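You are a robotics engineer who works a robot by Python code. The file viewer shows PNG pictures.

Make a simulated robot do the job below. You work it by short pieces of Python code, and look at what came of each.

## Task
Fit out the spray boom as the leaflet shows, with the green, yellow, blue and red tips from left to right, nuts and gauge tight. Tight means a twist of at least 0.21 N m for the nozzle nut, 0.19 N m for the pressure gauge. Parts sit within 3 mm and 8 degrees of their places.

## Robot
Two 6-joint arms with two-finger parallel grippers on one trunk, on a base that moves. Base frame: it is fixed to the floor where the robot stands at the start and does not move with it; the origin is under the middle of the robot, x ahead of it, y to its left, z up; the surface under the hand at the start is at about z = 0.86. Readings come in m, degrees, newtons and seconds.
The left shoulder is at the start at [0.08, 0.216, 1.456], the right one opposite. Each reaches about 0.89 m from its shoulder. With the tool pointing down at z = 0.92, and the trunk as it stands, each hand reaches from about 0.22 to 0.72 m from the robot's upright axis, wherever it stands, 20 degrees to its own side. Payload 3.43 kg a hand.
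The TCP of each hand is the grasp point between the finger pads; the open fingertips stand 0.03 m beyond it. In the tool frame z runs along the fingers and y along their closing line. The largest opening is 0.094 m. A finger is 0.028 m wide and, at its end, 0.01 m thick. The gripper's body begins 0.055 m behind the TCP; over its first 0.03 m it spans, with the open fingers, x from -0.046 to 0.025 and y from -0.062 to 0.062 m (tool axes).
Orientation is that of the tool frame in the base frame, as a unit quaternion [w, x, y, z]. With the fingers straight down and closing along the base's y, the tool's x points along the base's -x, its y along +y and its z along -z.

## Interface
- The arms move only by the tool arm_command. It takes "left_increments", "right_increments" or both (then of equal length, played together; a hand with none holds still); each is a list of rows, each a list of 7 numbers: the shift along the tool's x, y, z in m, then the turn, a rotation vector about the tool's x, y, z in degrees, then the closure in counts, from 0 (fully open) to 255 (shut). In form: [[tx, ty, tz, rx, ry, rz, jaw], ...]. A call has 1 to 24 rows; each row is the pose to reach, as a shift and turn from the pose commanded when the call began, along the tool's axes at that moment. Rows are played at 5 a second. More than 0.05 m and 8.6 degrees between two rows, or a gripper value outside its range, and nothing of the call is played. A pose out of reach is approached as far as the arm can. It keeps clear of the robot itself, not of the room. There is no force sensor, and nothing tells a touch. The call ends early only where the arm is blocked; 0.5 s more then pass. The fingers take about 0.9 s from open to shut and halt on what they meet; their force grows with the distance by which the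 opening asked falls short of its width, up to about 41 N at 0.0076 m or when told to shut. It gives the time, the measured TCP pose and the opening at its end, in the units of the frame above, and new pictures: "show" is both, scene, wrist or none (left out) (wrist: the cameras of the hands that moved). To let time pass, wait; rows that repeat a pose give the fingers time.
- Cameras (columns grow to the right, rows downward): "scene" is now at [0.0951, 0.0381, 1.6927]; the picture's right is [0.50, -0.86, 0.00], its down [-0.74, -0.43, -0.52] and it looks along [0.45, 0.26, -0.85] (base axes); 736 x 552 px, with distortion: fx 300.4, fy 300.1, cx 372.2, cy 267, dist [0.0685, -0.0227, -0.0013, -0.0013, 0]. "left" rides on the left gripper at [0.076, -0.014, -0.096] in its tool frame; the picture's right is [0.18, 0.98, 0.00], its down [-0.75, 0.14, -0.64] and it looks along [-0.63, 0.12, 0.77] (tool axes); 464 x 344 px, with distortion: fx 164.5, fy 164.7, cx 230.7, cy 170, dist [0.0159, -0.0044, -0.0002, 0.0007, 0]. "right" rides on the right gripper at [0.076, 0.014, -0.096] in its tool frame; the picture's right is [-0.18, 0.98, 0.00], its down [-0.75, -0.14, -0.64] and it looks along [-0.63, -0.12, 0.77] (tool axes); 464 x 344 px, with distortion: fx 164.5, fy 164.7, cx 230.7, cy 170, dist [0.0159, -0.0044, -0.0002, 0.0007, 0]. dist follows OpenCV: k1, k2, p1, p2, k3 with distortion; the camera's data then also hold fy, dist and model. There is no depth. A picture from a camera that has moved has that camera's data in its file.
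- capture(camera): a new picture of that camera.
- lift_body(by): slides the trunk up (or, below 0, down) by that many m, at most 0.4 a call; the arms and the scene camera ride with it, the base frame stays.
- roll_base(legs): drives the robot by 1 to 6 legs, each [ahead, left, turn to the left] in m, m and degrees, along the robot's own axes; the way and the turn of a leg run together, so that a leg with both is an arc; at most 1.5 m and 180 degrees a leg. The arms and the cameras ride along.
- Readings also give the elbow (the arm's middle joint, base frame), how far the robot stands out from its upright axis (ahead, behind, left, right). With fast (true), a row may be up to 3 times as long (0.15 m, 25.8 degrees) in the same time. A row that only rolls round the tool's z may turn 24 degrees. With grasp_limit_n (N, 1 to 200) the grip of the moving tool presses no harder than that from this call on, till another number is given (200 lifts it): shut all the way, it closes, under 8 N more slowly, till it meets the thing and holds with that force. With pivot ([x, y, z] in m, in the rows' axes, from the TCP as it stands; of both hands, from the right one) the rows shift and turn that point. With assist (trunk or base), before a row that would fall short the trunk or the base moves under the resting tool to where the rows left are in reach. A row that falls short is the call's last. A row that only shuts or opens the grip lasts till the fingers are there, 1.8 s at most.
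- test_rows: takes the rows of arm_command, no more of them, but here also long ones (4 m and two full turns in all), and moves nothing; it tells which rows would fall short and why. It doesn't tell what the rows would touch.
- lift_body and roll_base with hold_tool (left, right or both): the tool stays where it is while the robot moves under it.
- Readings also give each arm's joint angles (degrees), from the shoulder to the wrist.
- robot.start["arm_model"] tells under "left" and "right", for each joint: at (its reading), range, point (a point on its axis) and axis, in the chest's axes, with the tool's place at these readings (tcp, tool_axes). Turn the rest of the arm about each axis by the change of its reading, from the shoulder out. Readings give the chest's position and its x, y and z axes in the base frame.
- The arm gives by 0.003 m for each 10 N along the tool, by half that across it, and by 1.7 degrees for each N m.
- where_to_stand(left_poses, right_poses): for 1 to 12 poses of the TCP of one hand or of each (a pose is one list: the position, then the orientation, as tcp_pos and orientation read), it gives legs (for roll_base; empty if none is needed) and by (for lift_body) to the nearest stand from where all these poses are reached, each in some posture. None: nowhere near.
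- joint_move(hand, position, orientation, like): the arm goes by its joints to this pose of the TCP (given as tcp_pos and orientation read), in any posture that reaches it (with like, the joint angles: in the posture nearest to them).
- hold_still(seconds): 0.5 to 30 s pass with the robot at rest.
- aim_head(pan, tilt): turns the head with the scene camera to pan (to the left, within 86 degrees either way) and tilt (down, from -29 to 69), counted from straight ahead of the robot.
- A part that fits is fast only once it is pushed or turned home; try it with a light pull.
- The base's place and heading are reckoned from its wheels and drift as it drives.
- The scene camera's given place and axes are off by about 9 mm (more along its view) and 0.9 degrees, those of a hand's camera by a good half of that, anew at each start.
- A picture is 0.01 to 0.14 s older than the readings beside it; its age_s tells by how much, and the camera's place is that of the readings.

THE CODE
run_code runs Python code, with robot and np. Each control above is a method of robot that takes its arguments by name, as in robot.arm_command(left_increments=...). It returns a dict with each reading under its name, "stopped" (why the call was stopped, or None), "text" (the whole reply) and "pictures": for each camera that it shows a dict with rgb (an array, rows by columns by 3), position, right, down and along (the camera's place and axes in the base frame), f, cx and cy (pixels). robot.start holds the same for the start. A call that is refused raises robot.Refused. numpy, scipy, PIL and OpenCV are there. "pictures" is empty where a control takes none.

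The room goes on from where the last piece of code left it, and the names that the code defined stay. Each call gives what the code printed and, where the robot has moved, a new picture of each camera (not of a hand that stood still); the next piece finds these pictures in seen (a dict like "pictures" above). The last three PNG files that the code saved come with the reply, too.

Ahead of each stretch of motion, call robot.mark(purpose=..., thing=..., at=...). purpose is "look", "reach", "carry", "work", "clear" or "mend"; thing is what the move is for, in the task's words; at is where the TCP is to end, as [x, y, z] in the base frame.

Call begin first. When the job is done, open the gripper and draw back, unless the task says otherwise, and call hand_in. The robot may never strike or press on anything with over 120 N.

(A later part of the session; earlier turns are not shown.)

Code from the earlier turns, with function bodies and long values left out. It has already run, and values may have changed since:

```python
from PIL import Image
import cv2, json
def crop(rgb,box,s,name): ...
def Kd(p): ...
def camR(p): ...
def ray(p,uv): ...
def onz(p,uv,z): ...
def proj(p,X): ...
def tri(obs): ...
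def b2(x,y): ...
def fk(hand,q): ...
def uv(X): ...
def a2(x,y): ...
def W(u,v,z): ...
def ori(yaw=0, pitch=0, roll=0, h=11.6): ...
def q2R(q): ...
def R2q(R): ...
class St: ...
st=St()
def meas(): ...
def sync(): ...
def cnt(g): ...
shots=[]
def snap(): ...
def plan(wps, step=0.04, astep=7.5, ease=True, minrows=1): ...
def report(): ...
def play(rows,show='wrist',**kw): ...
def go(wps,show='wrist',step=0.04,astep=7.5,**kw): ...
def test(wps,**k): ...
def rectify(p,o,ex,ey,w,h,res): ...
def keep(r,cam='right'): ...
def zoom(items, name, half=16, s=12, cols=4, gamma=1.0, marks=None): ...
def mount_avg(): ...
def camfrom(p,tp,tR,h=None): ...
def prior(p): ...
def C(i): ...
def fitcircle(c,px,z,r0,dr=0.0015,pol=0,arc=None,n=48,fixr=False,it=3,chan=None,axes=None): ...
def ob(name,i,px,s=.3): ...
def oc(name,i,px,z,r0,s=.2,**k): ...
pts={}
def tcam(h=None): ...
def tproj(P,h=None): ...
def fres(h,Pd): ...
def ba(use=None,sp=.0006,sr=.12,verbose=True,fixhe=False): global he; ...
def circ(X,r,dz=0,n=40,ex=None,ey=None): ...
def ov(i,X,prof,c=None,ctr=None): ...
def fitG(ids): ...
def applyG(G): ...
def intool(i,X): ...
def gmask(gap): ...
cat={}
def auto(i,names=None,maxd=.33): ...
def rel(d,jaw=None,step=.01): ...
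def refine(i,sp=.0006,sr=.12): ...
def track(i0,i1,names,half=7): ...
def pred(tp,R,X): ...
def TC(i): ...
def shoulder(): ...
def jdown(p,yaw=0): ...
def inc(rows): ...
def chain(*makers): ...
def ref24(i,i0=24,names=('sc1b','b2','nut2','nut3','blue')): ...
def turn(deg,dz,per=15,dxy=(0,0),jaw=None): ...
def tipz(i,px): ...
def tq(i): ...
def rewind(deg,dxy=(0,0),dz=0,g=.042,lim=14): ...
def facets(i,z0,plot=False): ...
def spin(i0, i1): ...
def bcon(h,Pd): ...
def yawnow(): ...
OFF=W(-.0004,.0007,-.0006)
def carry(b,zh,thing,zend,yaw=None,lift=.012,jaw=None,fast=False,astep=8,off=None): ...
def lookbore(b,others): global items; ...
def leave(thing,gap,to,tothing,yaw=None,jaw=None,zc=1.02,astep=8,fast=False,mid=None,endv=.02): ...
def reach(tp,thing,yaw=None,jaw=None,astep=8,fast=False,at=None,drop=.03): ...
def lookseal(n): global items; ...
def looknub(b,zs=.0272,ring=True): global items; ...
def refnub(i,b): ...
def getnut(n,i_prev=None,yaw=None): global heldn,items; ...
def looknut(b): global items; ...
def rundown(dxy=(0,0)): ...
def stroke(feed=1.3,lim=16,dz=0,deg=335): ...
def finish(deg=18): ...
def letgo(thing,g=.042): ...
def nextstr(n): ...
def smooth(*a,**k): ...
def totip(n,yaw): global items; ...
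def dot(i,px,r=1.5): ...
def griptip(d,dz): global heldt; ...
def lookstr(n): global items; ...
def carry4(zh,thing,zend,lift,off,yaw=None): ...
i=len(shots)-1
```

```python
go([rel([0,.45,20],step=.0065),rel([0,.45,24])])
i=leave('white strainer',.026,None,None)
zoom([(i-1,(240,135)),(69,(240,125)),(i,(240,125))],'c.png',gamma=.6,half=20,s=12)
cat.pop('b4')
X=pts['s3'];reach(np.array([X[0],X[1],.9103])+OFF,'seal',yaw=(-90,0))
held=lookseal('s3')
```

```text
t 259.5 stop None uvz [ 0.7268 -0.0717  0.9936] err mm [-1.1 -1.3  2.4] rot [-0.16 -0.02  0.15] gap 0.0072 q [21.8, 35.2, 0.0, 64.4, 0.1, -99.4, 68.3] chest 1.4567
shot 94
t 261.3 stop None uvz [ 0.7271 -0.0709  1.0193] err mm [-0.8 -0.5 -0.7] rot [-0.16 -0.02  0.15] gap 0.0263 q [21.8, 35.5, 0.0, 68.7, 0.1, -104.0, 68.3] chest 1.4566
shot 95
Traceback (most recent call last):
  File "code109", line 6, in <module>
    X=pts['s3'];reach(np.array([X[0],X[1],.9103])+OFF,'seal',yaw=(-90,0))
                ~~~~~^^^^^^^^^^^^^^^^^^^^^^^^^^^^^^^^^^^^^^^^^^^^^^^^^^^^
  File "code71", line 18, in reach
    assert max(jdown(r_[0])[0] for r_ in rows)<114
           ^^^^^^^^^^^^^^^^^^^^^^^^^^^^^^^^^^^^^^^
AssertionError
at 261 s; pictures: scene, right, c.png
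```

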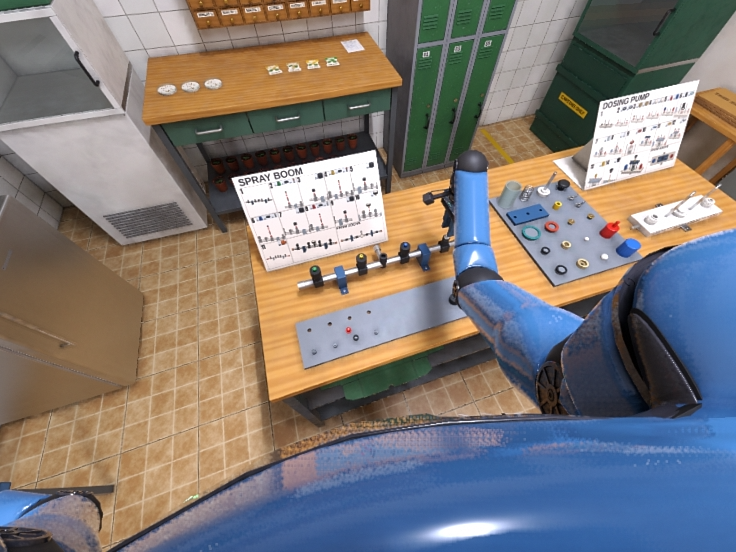

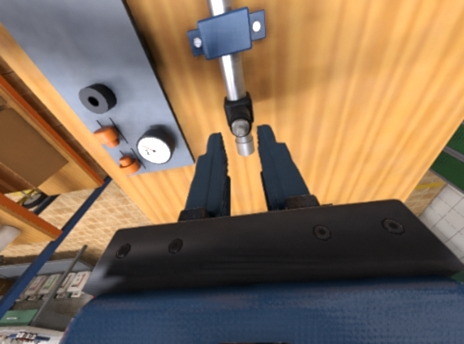

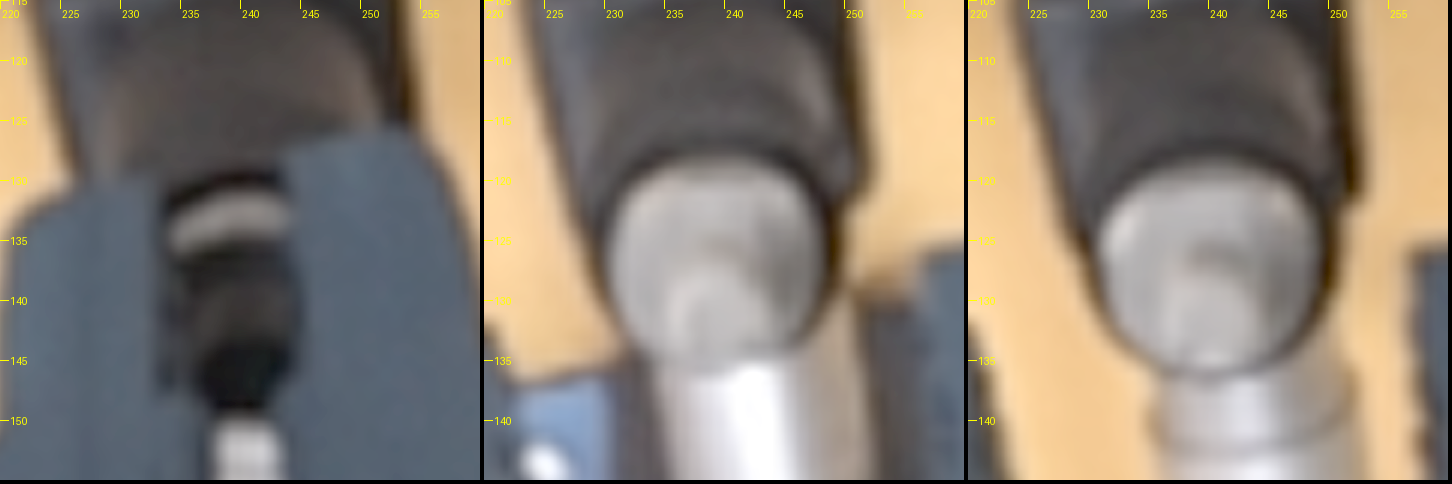

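```python
def reach4(tp,thing,yaw=None,at=None):
    robot.mark(purpose='reach',thing=thing,at=(tp if at is None else at).tolist())
    rows=smooth([W(.685,-.05,1.015),W(.61,.09,.975),tp+W(.012,-.025,0)*[1,1,0]+[0,0,.958-tp[2]],tp+[0,0,min(.018,(.958-tp[2])*.45)],tp],step=.039,yaw=yaw)
    rows=rows[:-1]+[((rows[-2][0]*.3+rows[-1][0]*.7),)+rows[-1][1:],rows[-1]]
    assert max(jdown(r_[0])[0] for r_ in rows)<114
    return play(rows)
X=pts['s3'];reach4(np.array([X[0],X[1],.9103])+OFF,'seal',yaw=(-90,0))
held=lookseal('s3')
```

```text
t 265.0 stop None uvz [0.5205 0.2845 0.9102] err mm [-1.1 -1.   0.5] rot [-0.02  0.23  0.01] gap 0.0263 q [-25.4, -1.5, 0.0, 102.1, 0.2, -100.8, 25.3] chest 1.4566
shot 96
s3 96 [240.42 147.71] d 6.85 res 0.07 [0.522  0.285  0.8844]
refined 96 1 [ 0.04 -0.22  0.04] [-0. -0. -0.] vs cmd [-0.64 -0.04  0.85] cost 0.2
s3 peg [-1.155  -0.703  26.1019] ring [-1.91   -0.6965 27.3986] 0.008225440188714959
at 265 s; pictures: scene, right, a.png
```

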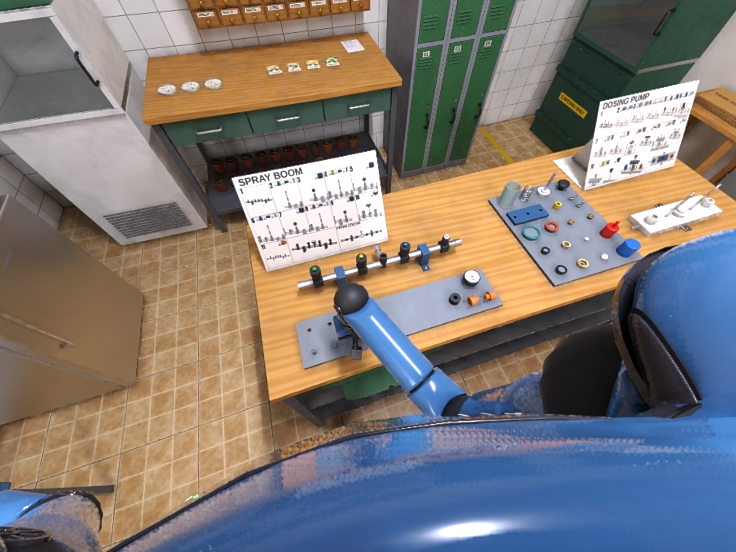

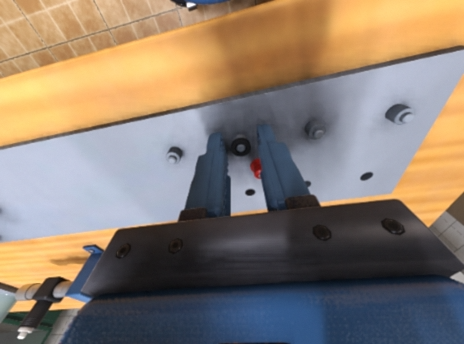

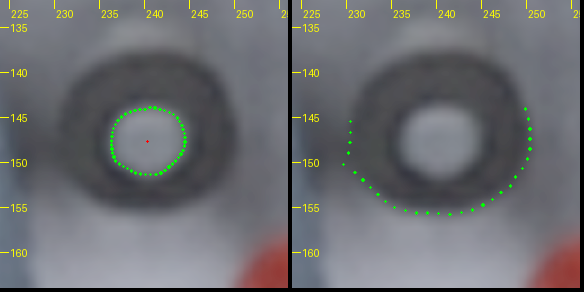

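```python
go([rel([-1.1,-.65,.3]),(None,None,255)],grasp_limit_n=10,show=None)
cat.pop('s3')
carry4(1.012,'seal',.992,.008,W(.0001,.0002,-.0003))
i=len(shots)-1;items=[];oc('sc2',i,pts['sc2'],0,.0045,chan=(1,0,0),pol=-1,s=.4,dr=.002)
i,M=looknub('b4',zs=.0268)
zoom([(71,(240,138)),(i,(240,138),M)],'a.png',gamma=.5,half=20,s=15)
```

```text
t 266.5 stop None uvz [0.5219 0.2838 0.9097] err mm [-0.9 -1.   0.3] rot [-0.02  0.23  0.01] gap 0.0159 q [-25.1, -1.4, 0.0, 102.0, 0.2, -100.8, 25.1] chest 1.4566
t 270.5 stop None uvz [ 0.7276 -0.0683  1.0111] err mm [-0.7  1.5 -0.6] rot [0.   0.   0.01] gap 0.0159 q [21.6, 35.6, 0.0, 67.2, 0.0, -102.8, -21.7] chest 1.4566
shot 97
sc2 97 [289.14  57.86] d 9.48 res 0.08 [ 0.6923 -0.0012  0.8659]
refined 97 1 [ 0.48 -0.36 -0.02] [-0.03 -0.05 -0.01] vs cmd [-0.84  0.5   0.45] cost 1.5
b4 by others [-0.7326 -0.6957 55.3121]
flange [-0.8166 -1.175  55.0122] [238.5 131. ] 0.0572456938389315
seal hole [-0.5581 -0.0633 26.8   ] [241.02 146.52] 0.004119241745283858 0.13708896783144225
at 270 s; pictures: scene, right, a.png
```

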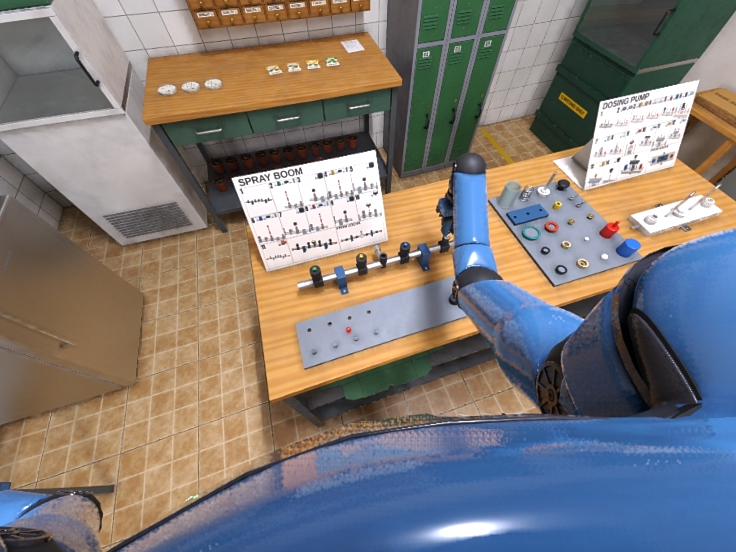

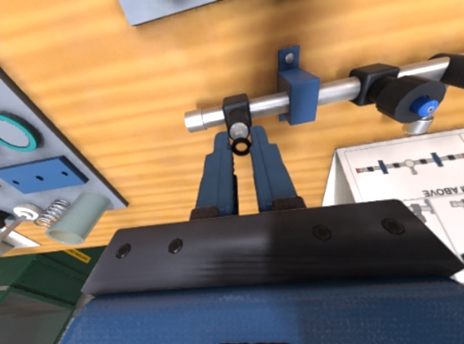

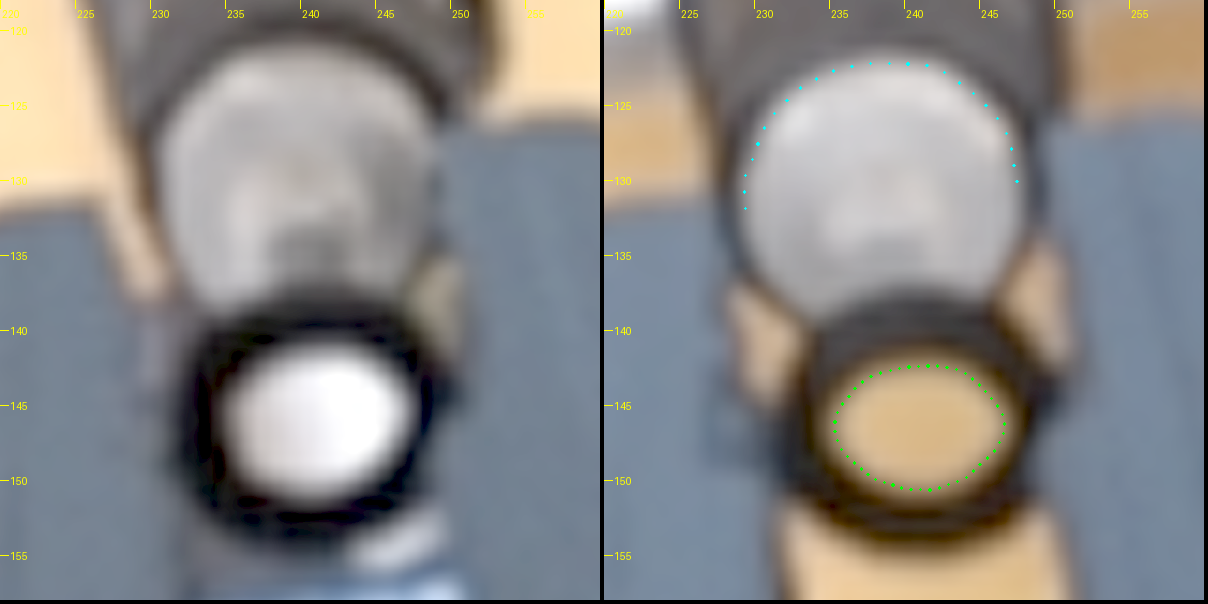

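```python
go([rel([0,-.6,11],step=.005)])
i=len(shots)-1;items=[];oc('sc2',i,pts['sc2'],0,.0045,chan=(1,0,0),pol=-1,s=.4,dr=.002)
i,M=looknub('b4',zs=.0268)
zoom([(i-1,(240,138)),(i,(240,138),M)],'a.png',gamma=.5,half=20,s=15)
```

```text
t 271.6 stop None uvz [ 0.7277 -0.0712  1.0004] err mm [-0.6 -0.8 -0.3] rot [ 0.01 -0.11  0.01] gap 0.0159 q [21.7, 35.5, 0.0, 65.3, 0.0, -100.8, -21.8] chest 1.4567
shot 98
sc2 98 [292.81  57.86] d 9.42 res 0.05 [ 0.6933 -0.0015  0.8659]
refined 98 1 [-0.12 -0.13 -0.06] [-0.02  0.01  0.01] vs cmd [0.28 0.07 0.06] cost 0.2
b4 by others [ 0.44    0.3184 43.9193]
flange [ 0.1906 -0.2372 43.6195] [239.82 135.72] 0.12913853864463753
seal hole [-0.5356  0.0752 26.8   ] [241.19 146.47] 0.004110798977107096 0.12306267777404253
at 272 s; pictures: scene, right, a.png
```

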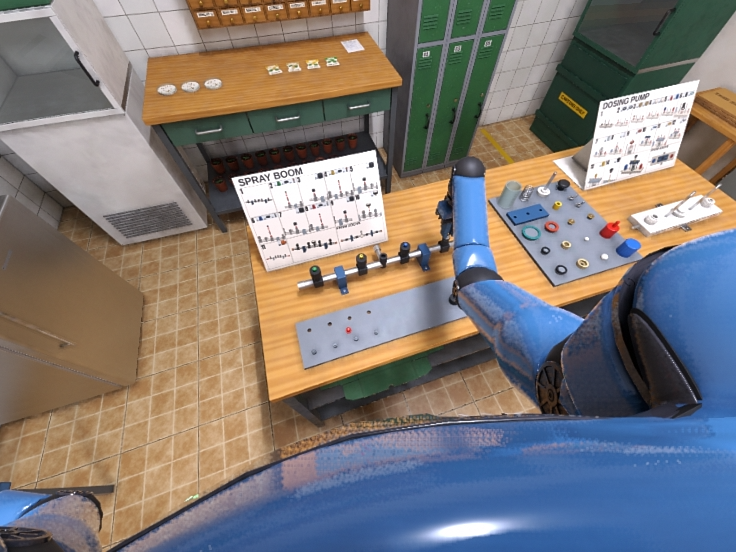

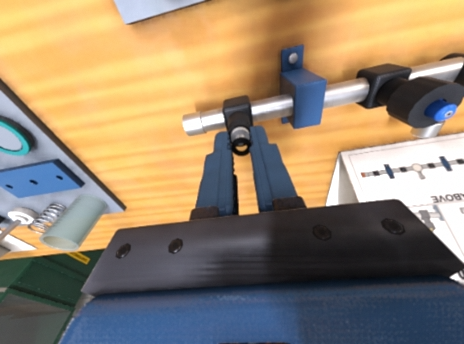

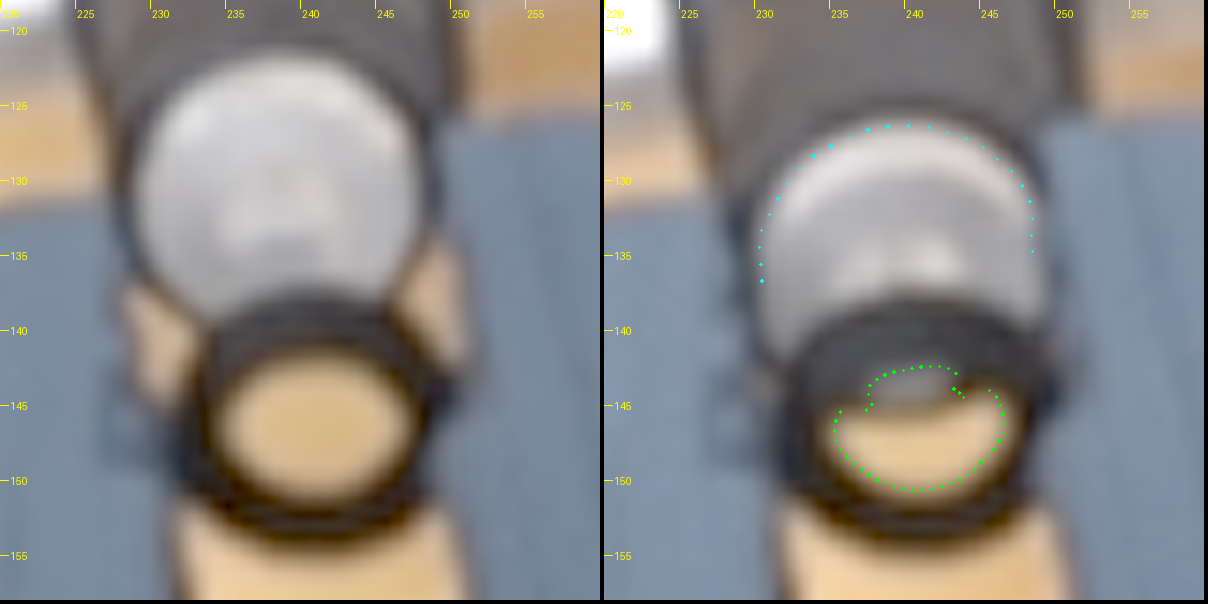

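```python
go([rel([.9,-.2,2]),rel([.9,-.2,10],step=.002)])
i=len(shots)-1
zoom([(72,(240,140)),(i,(240,140))],'a.png',gamma=.5,half=20,s=15)
```

```text
t 272.9 stop None uvz [ 0.7269 -0.0705  0.992 ] err mm [-0.6  0.1  1.3] rot [ 0.01 -0.11  0.01] gap 0.0159 q [21.8, 35.3, 0.0, 64.2, 0.0, -99.3, -21.9] chest 1.4566
shot 99
at 273 s; pictures: scene, right, a.png
```

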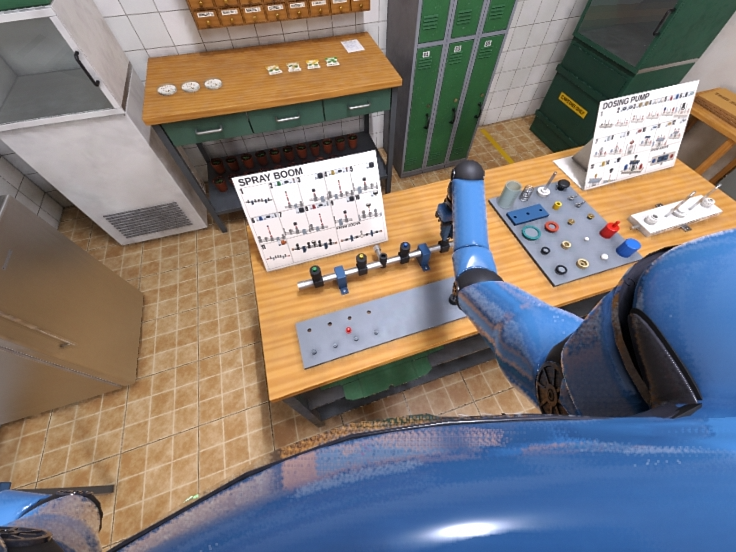

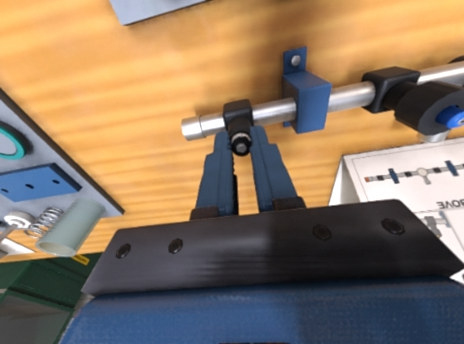

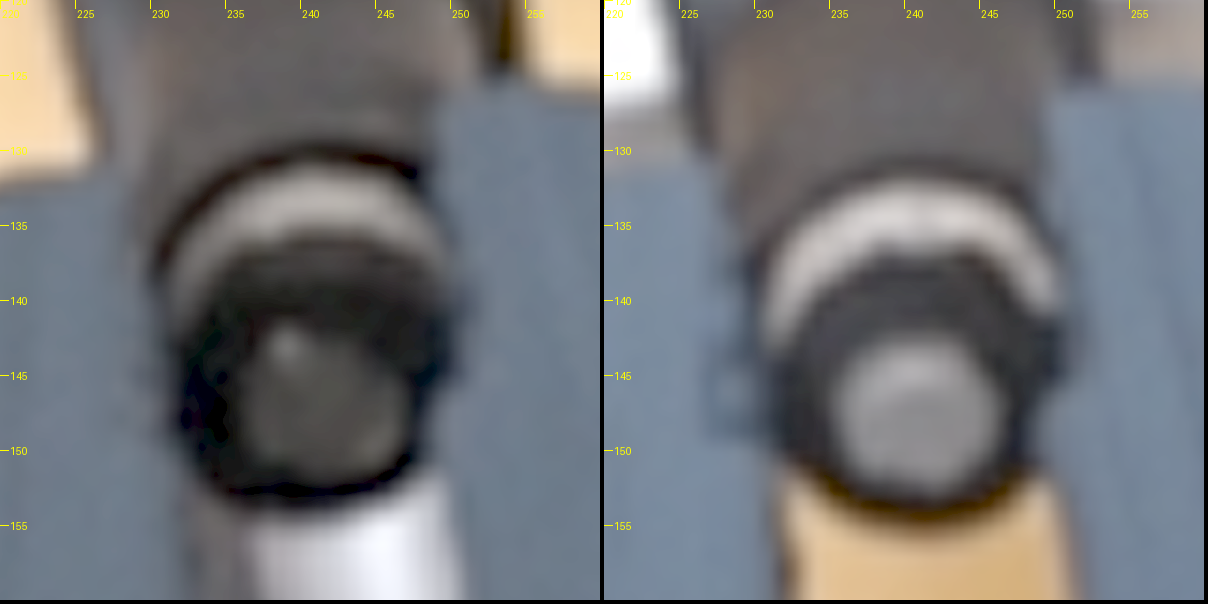

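```python
i=leave('seal',.024,None,None)
zoom([(73,(240,128)),(i,(240,128))],'c.png',gamma=.6,half=20,s=12)
X=pts['red'];tp=np.array([X[0],X[1],.9072])+W(.0004,.0004,-.0006)
reach4(tp+[0,0,.02],'red tip',at=tp)
i=len(shots)-1;print(intool(i,X)*1e3)
zoom([(74,(240,136)),(i,(240,136))],'a.png',gamma=.6,s=16)
```

```text
t 274.7 stop None uvz [ 0.7268 -0.0706  1.0187] err mm [-0.7  0.  -1.3] rot [ 0.01 -0.11  0.01] gap 0.0239 q [21.7, 35.6, 0.0, 68.7, 0.0, -104.2, -21.8] chest 1.4566
shot 100
t 278.2 stop None uvz [0.5524 0.2988 0.926 ] err mm [-0.9 -0.1 -0.6] rot [0.   0.   0.01] gap 0.0239 q [-25.3, 4.0, 0.0, 98.9, 0.0, -102.9, 25.2] chest 1.4566
shot 101
[-0.3023 -0.1475 39.4319]
at 278 s; pictures: scene, right, c.png, a.png
```

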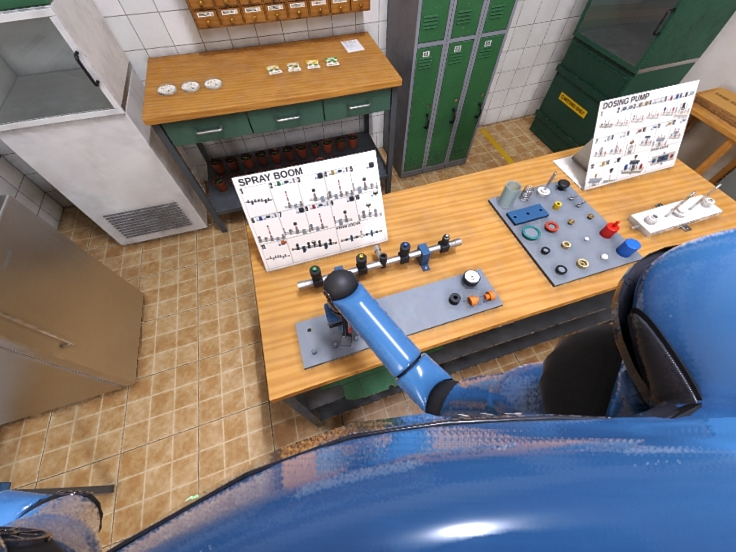

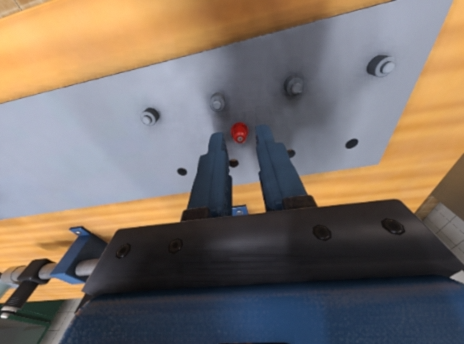

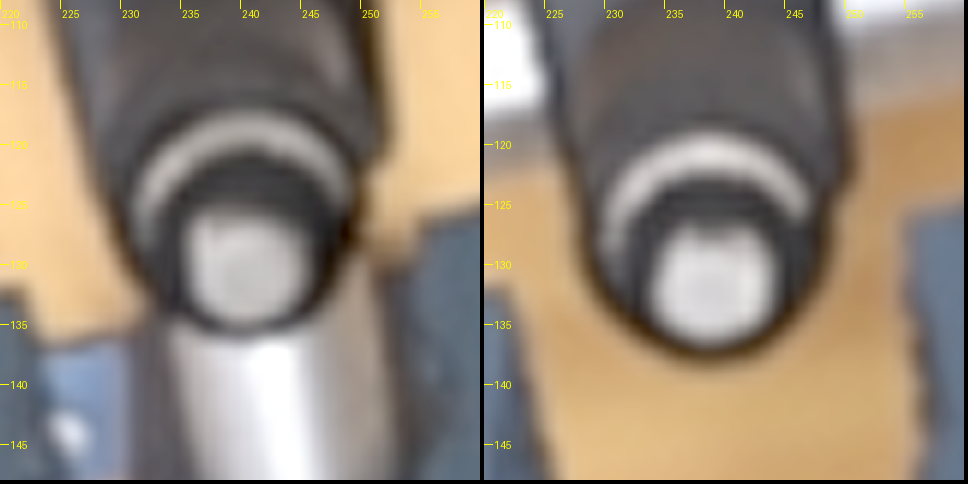

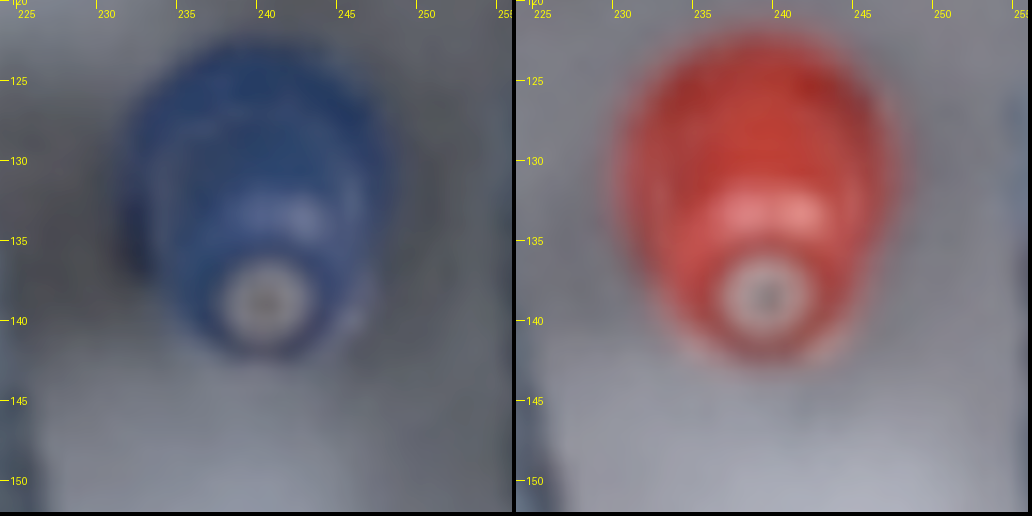

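```python
i0=griptip((-.1,-.5),19.9)
carry4(1.0115,'red tip',.999,.012,W(-.0004,-.0006,-.0003))
i=len(shots)-1;items=[];oc('sc2',i,pts['sc2'],0,.0045,chan=(1,0,0),pol=-1,s=.4,dr=.002)
i,M=looknub('b4',ring=False)
zoom([(i0,(240,138)),(76,(240,138)),(i,(240,138),M)],'a.png',gamma=.5,half=20,s=12)
```

```text
t 280.5 stop None uvz [0.5525 0.2995 0.908 ] err mm [-0.9  1.1  1.3] rot [0.11 0.01 0.01] gap 0.0107 q [-25.2, 3.9, 0.0, 95.6, 0.0, -99.5, 25.1] chest 1.4567
shot 102
[243.  152.5] [-1.6785  0.9867 19.5   ]
t 284.3 stop None uvz [ 0.7276 -0.0717  1.0115] err mm [-0.2 -1.1  0.3] rot [0.11 0.01 0.01] gap 0.0107 q [21.7, 35.7, 0.0, 67.0, -0.1, -102.7, -21.8] chest 1.4567
shot 103
sc2 103 [290.37  58.29] d 9.31 res 0.06 [ 0.6927 -0.0028  0.8659]
refined 103 1 [0.17 0.49 0.15] [ 0.06 -0.   -0.02] vs cmd [-0.65 -0.42  1.06] cost 1.4
b4 by others [-1.1807  1.0937 55.4128]
flange [-1.3809 -0.2903 55.1141] [239.51 131.33] 0.06436393942781117
at 284 s; pictures: scene, right, a.png
```

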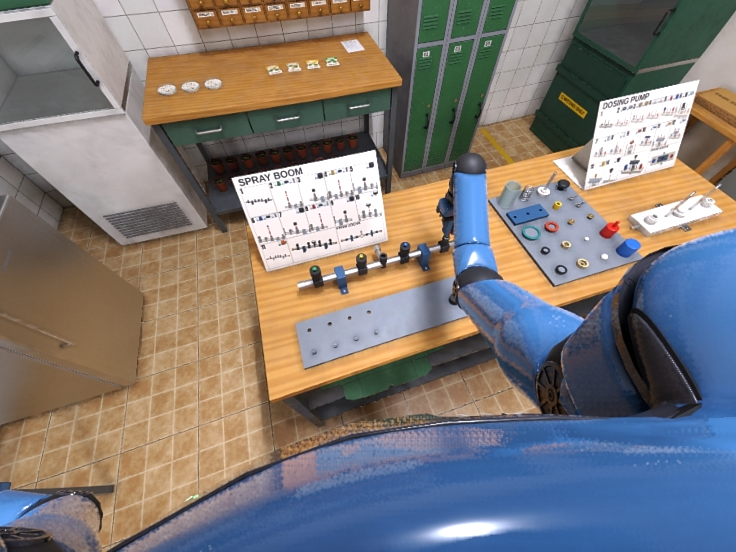

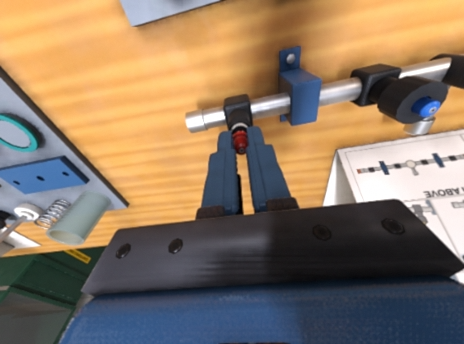

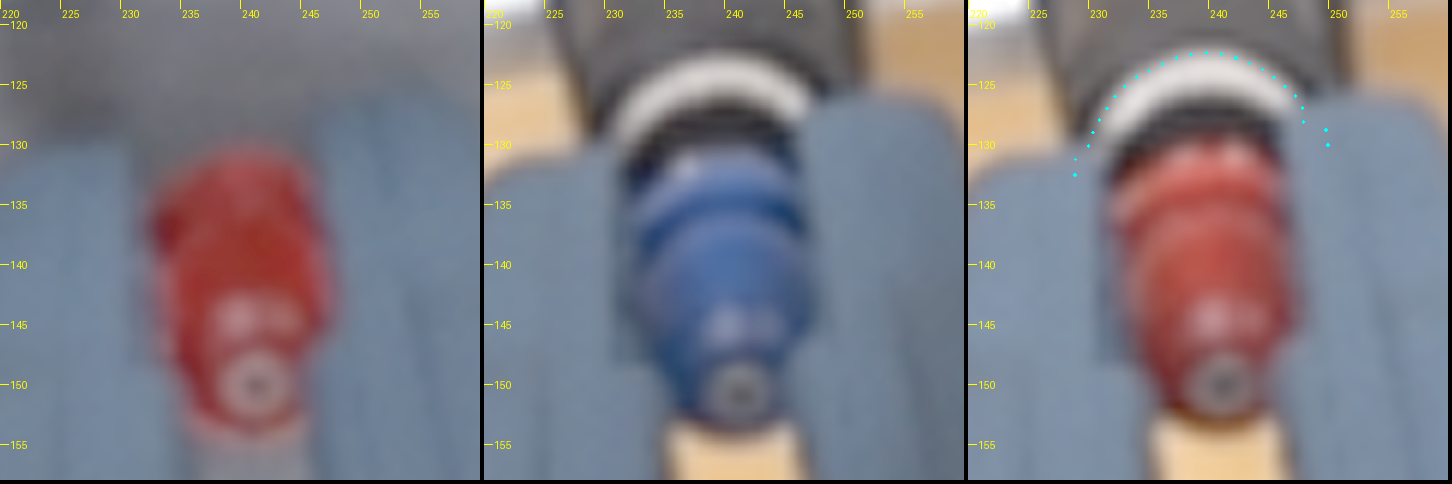

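```python
go([rel([-.4,-.1,4.5],step=.0023)])
i=len(shots)-1;items=[];oc('sc2',i,pts['sc2'],0,.0045,chan=(1,0,0),pol=-1,s=.4,dr=.002)
i,M=looknub('b4',ring=False)
zoom([(i-1,(240,138)),(i,(240,138),M)],'a.png',gamma=.5,half=20,s=15)
```

```text
t 284.9 stop None uvz [ 0.7296 -0.0711  1.0071] err mm [ 1.4 -0.4  0.4] rot [0.11 0.01 0.01] gap 0.0107 q [21.7, 35.6, 0.0, 66.3, -0.1, -101.9, -21.8] chest 1.4566
shot 104
sc2 104 [291.66  58.22] d 9.41 res 0.07 [ 0.6937 -0.0015  0.8659]
refined 104 1 [-0.35 -0.11 -0.08] [-0.02  0.03  0.02] vs cmd [-0.32  0.03  0.84] cost 0.7
b4 by others [-0.3662  0.7492 50.7022]
flange [-0.9773 -0.1926 50.4031] [239.75 133.28] 0.05657765516050439
at 285 s; pictures: scene, right, a.png
```

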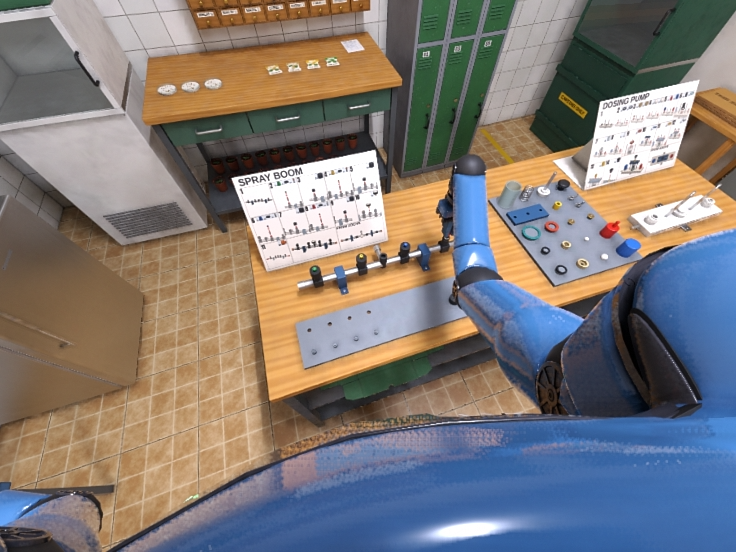

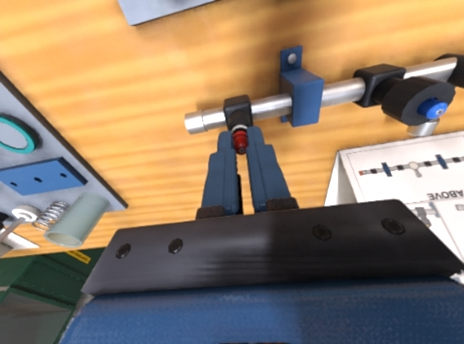

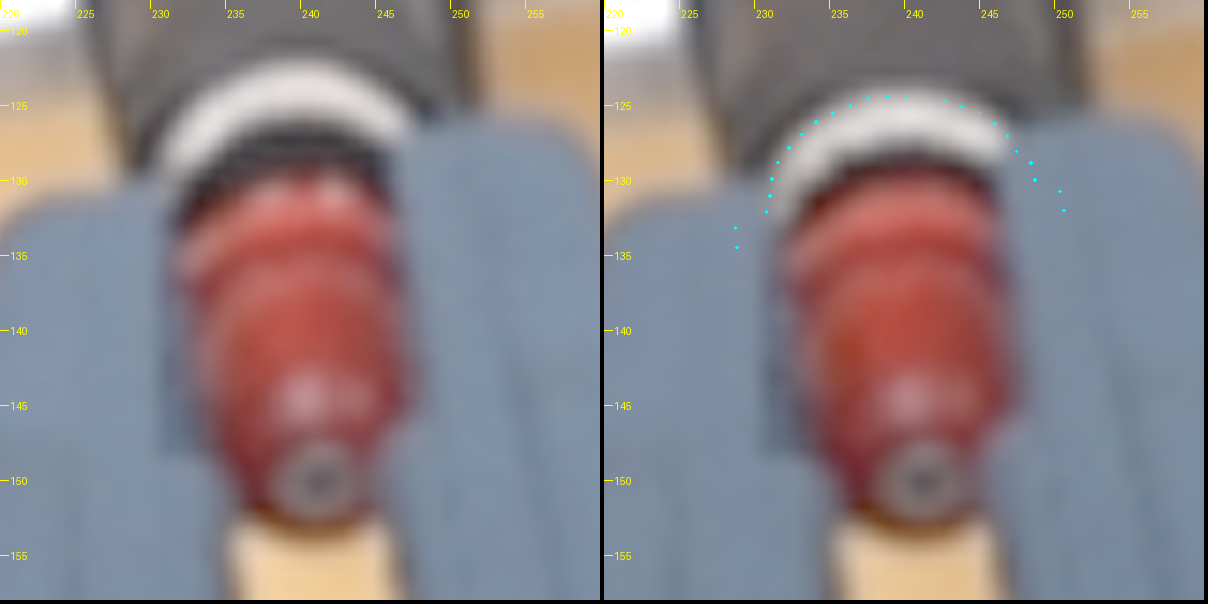

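```python
go([rel([-.35,-.15,1.2]),rel([-.35,-.15,6.8],step=.002)])
i=len(shots)-1;tq(i)
zoom([(77,(240,138)),(i,(240,138))],'a.png',gamma=.5,half=20,s=15)
```

```text
t 286.0 stop None uvz [ 0.7286 -0.0713  0.9998] err mm [-0.  -0.4 -0.1] rot [0.11 0.01 0.01] gap 0.0107 q [21.7, 35.6, 0.0, 65.1, -0.1, -100.7, -21.8] chest 1.4567
shot 105
twist lag deg: cam 0.08 tcp 0.01  j7 lag 359.9  dz mm 0.28
at 286 s; pictures: scene, right, a.png
```

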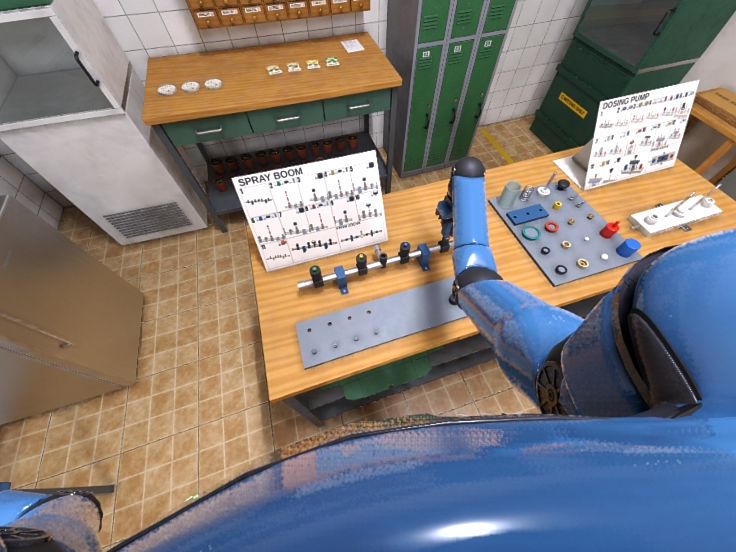

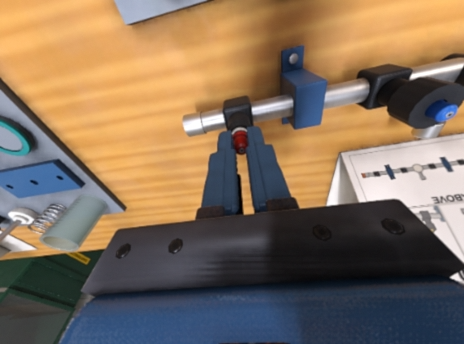

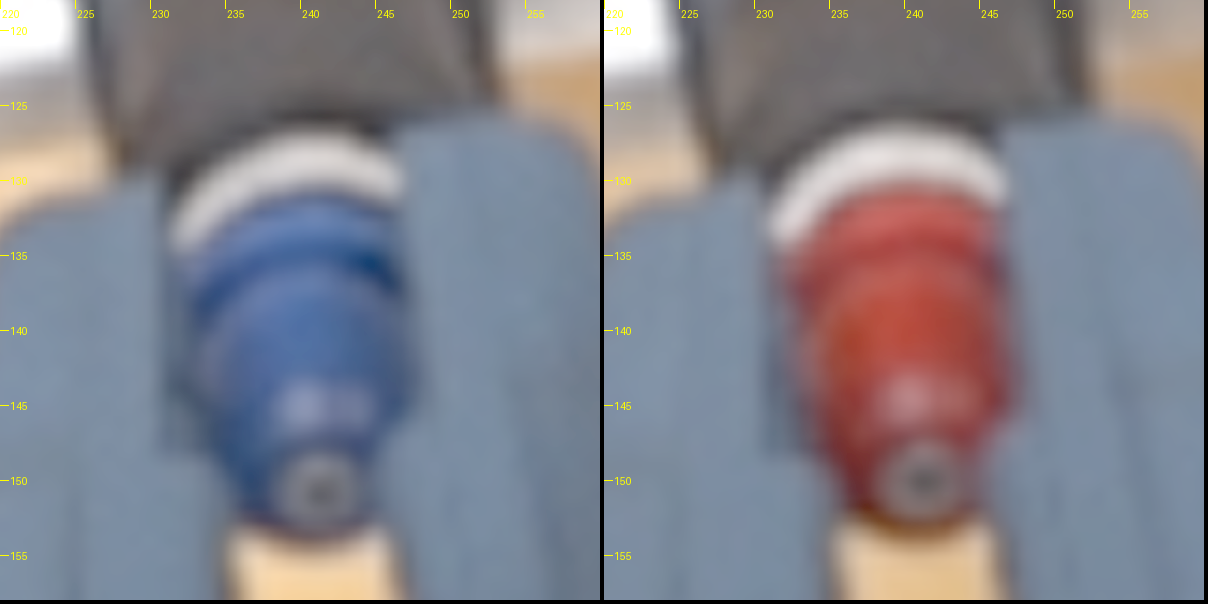

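```python
i=leave('red tip',.026,None,None,zc=1.024)
zoom([ov(i,pts['b4'],[(20.6,0),(17.5,0),(16,7.2)]),ov(95,pts['nut4'],[(32,0)]),ov(92,pts['nut4'],[(32,0)])],'a.png',half=50,s=5,gamma=.7)
```

```text
t 287.7 stop None uvz [ 0.7274 -0.0697  1.0232] err mm [-1.1  1.2 -0.8] rot [0.11 0.01 0.01] gap 0.0266 q [21.7, 36.0, 0.0, 68.6, -0.1, -104.6, -21.8] chest 1.4566
shot 106
at 288 s; pictures: scene, right, a.png
```

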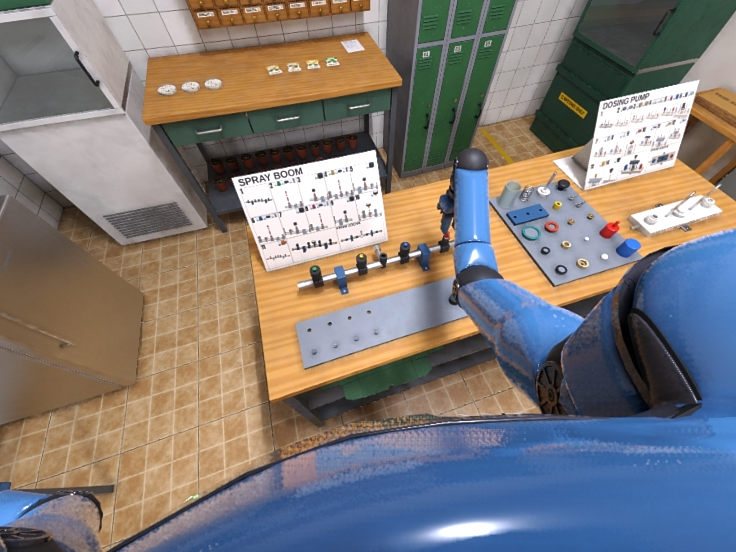

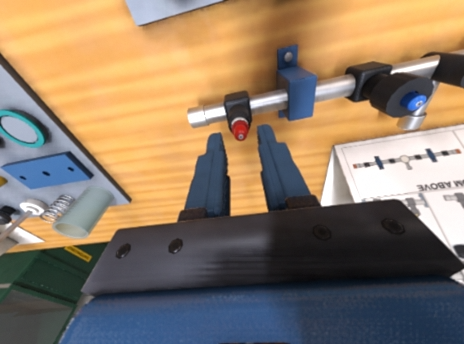

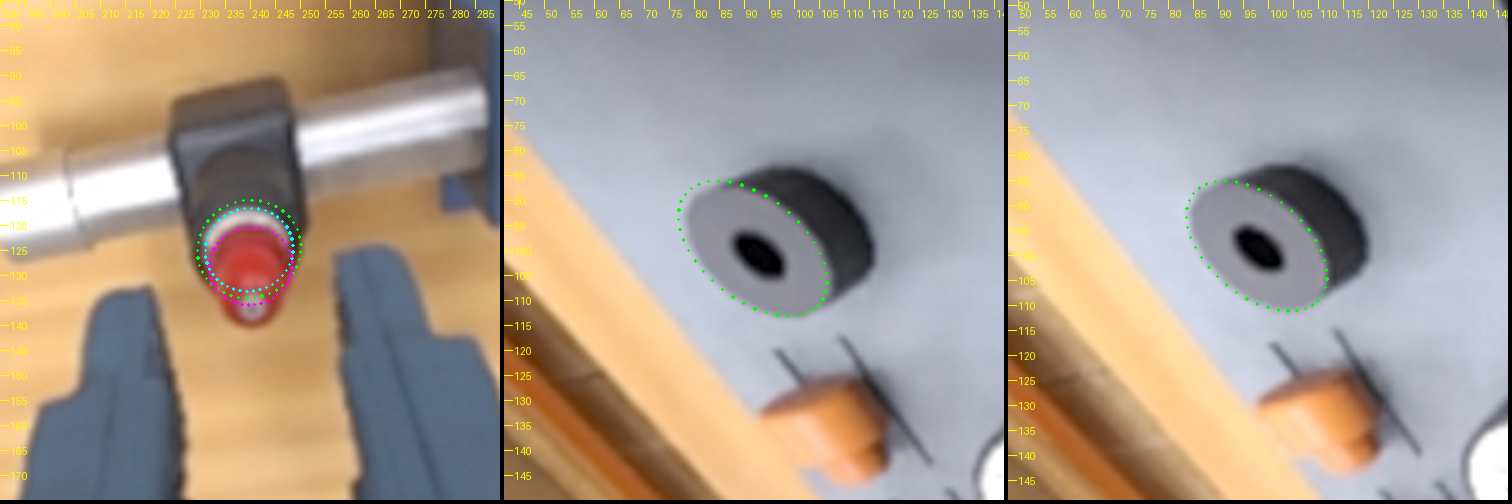

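```python
Xl=W(.53,-.085,.886);Xr=W(.53,-.14,.886)
lst=[]
for i in range(len(shots)):
    try:
        c=C(i);d=(Xl-c['position'])@camR(c)
        q=proj(c,Xl)[0]
        if d[2]>0.03 and 10<q[0]<454 and 10<q[1]<230: lst.append((i,round(np.linalg.norm(d),3),q.round(),uv(c['position']).round(3)))
    except Exception as e: pass
for l in lst: print(l)
```

```text
(42, np.float64(0.475), array([182., 229.]), array([0.727, 0.279, 1.118]))
(50, np.float64(0.144), array([148.,  68.]), array([ 0.522, -0.026,  1.017]))
(51, np.float64(0.125), array([131.,  73.]), array([ 0.523, -0.025,  0.995]))
(57, np.float64(0.449), array([429., 164.]), array([0.792, 0.198, 1.115]))
(58, np.float64(0.43), array([452., 179.]), array([0.793, 0.198, 1.075]))
(59, np.float64(0.448), array([361., 228.]), array([0.791, 0.228, 1.073]))
(60, np.float64(0.447), array([361., 228.]), array([0.791, 0.228, 1.069]))
(63, np.float64(0.425), array([ 64., 210.]), array([0.683, 0.268, 1.067]))
(64, np.float64(0.427), array([ 67., 210.]), array([0.684, 0.268, 1.069]))
(66, np.float64(0.38), array([156., 192.]), array([0.73 , 0.139, 1.119]))
(67, np.float64(0.371), array([154., 199.]), array([0.73 , 0.141, 1.102]))
(68, np.float64(0.359), array([150., 208.]), array([0.73 , 0.141, 1.081]))
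(69, np.float64(0.374), array([154., 197.]), array([0.73 , 0.14 , 1.109]))
(71, np.float64(0.369), array([153., 200.]), array([0.729, 0.139, 1.101]))
(72, np.float64(0.358), array([150., 209.]), array([0.729, 0.14 , 1.08 ]))
(73, np.float64(0.374), array([154., 197.]), array([0.73 , 0.139, 1.109]))
(79, np.float64(0.178), array([ 83., 156.]), array([0.476, 0.044, 0.995]))
(80, np.float64(0.368), array([377., 155.]), array([0.79 , 0.04 , 1.114]))
(81, np.float64(0.344), array([393., 170.]), array([0.79 , 0.038, 1.075]))
(82, np.float64(0.36), array([331., 208.]), array([0.796, 0.07 , 1.073]))
(83, np.float64(0.359), array([331., 212.]), array([0.797, 0.069, 1.07 ]))
(84, np.float64(0.358), array([332., 211.]), array([0.797, 0.07 , 1.068]))
(85, np.float64(0.337), array([100., 190.]), array([0.706, 0.137, 1.068]))
(86, np.float64(0.351), array([143., 212.]), array([0.728, 0.14 , 1.068]))
(87, np.float64(0.36), array([178., 224.]), array([0.747, 0.137, 1.068]))
(88, np.float64(0.364), array([209., 230.]), array([0.763, 0.128, 1.067]))
(92, np.float64(0.32), array([112., 135.]), array([0.733, 0.001, 1.118]))
(93, np.float64(0.309), array([106., 138.]), array([ 0.732, -0.   ,  1.104]))
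(94, np.float64(0.293), array([ 97., 147.]), array([0.732, 0.   , 1.081]))
(95, np.float64(0.312), array([108., 137.]), array([0.732, 0.   , 1.108]))
at 288 s; pictures: none, as the robot has not moved
```

```python
Xm=W(.55,-.105,.886)
zoom([(i,proj(C(i),Xm)[0]) for i in (50,51,79,80,94,95)],'a.png',half=70,s=4,cols=3,gamma=.8)
Image.fromarray(cv2.resize(shots[50]['rgb'],None,fx=3,fy=3,interpolation=cv2.INTER_CUBIC)).save('b.png')
```

```text
at 288 s; pictures: a.png, b.png
```

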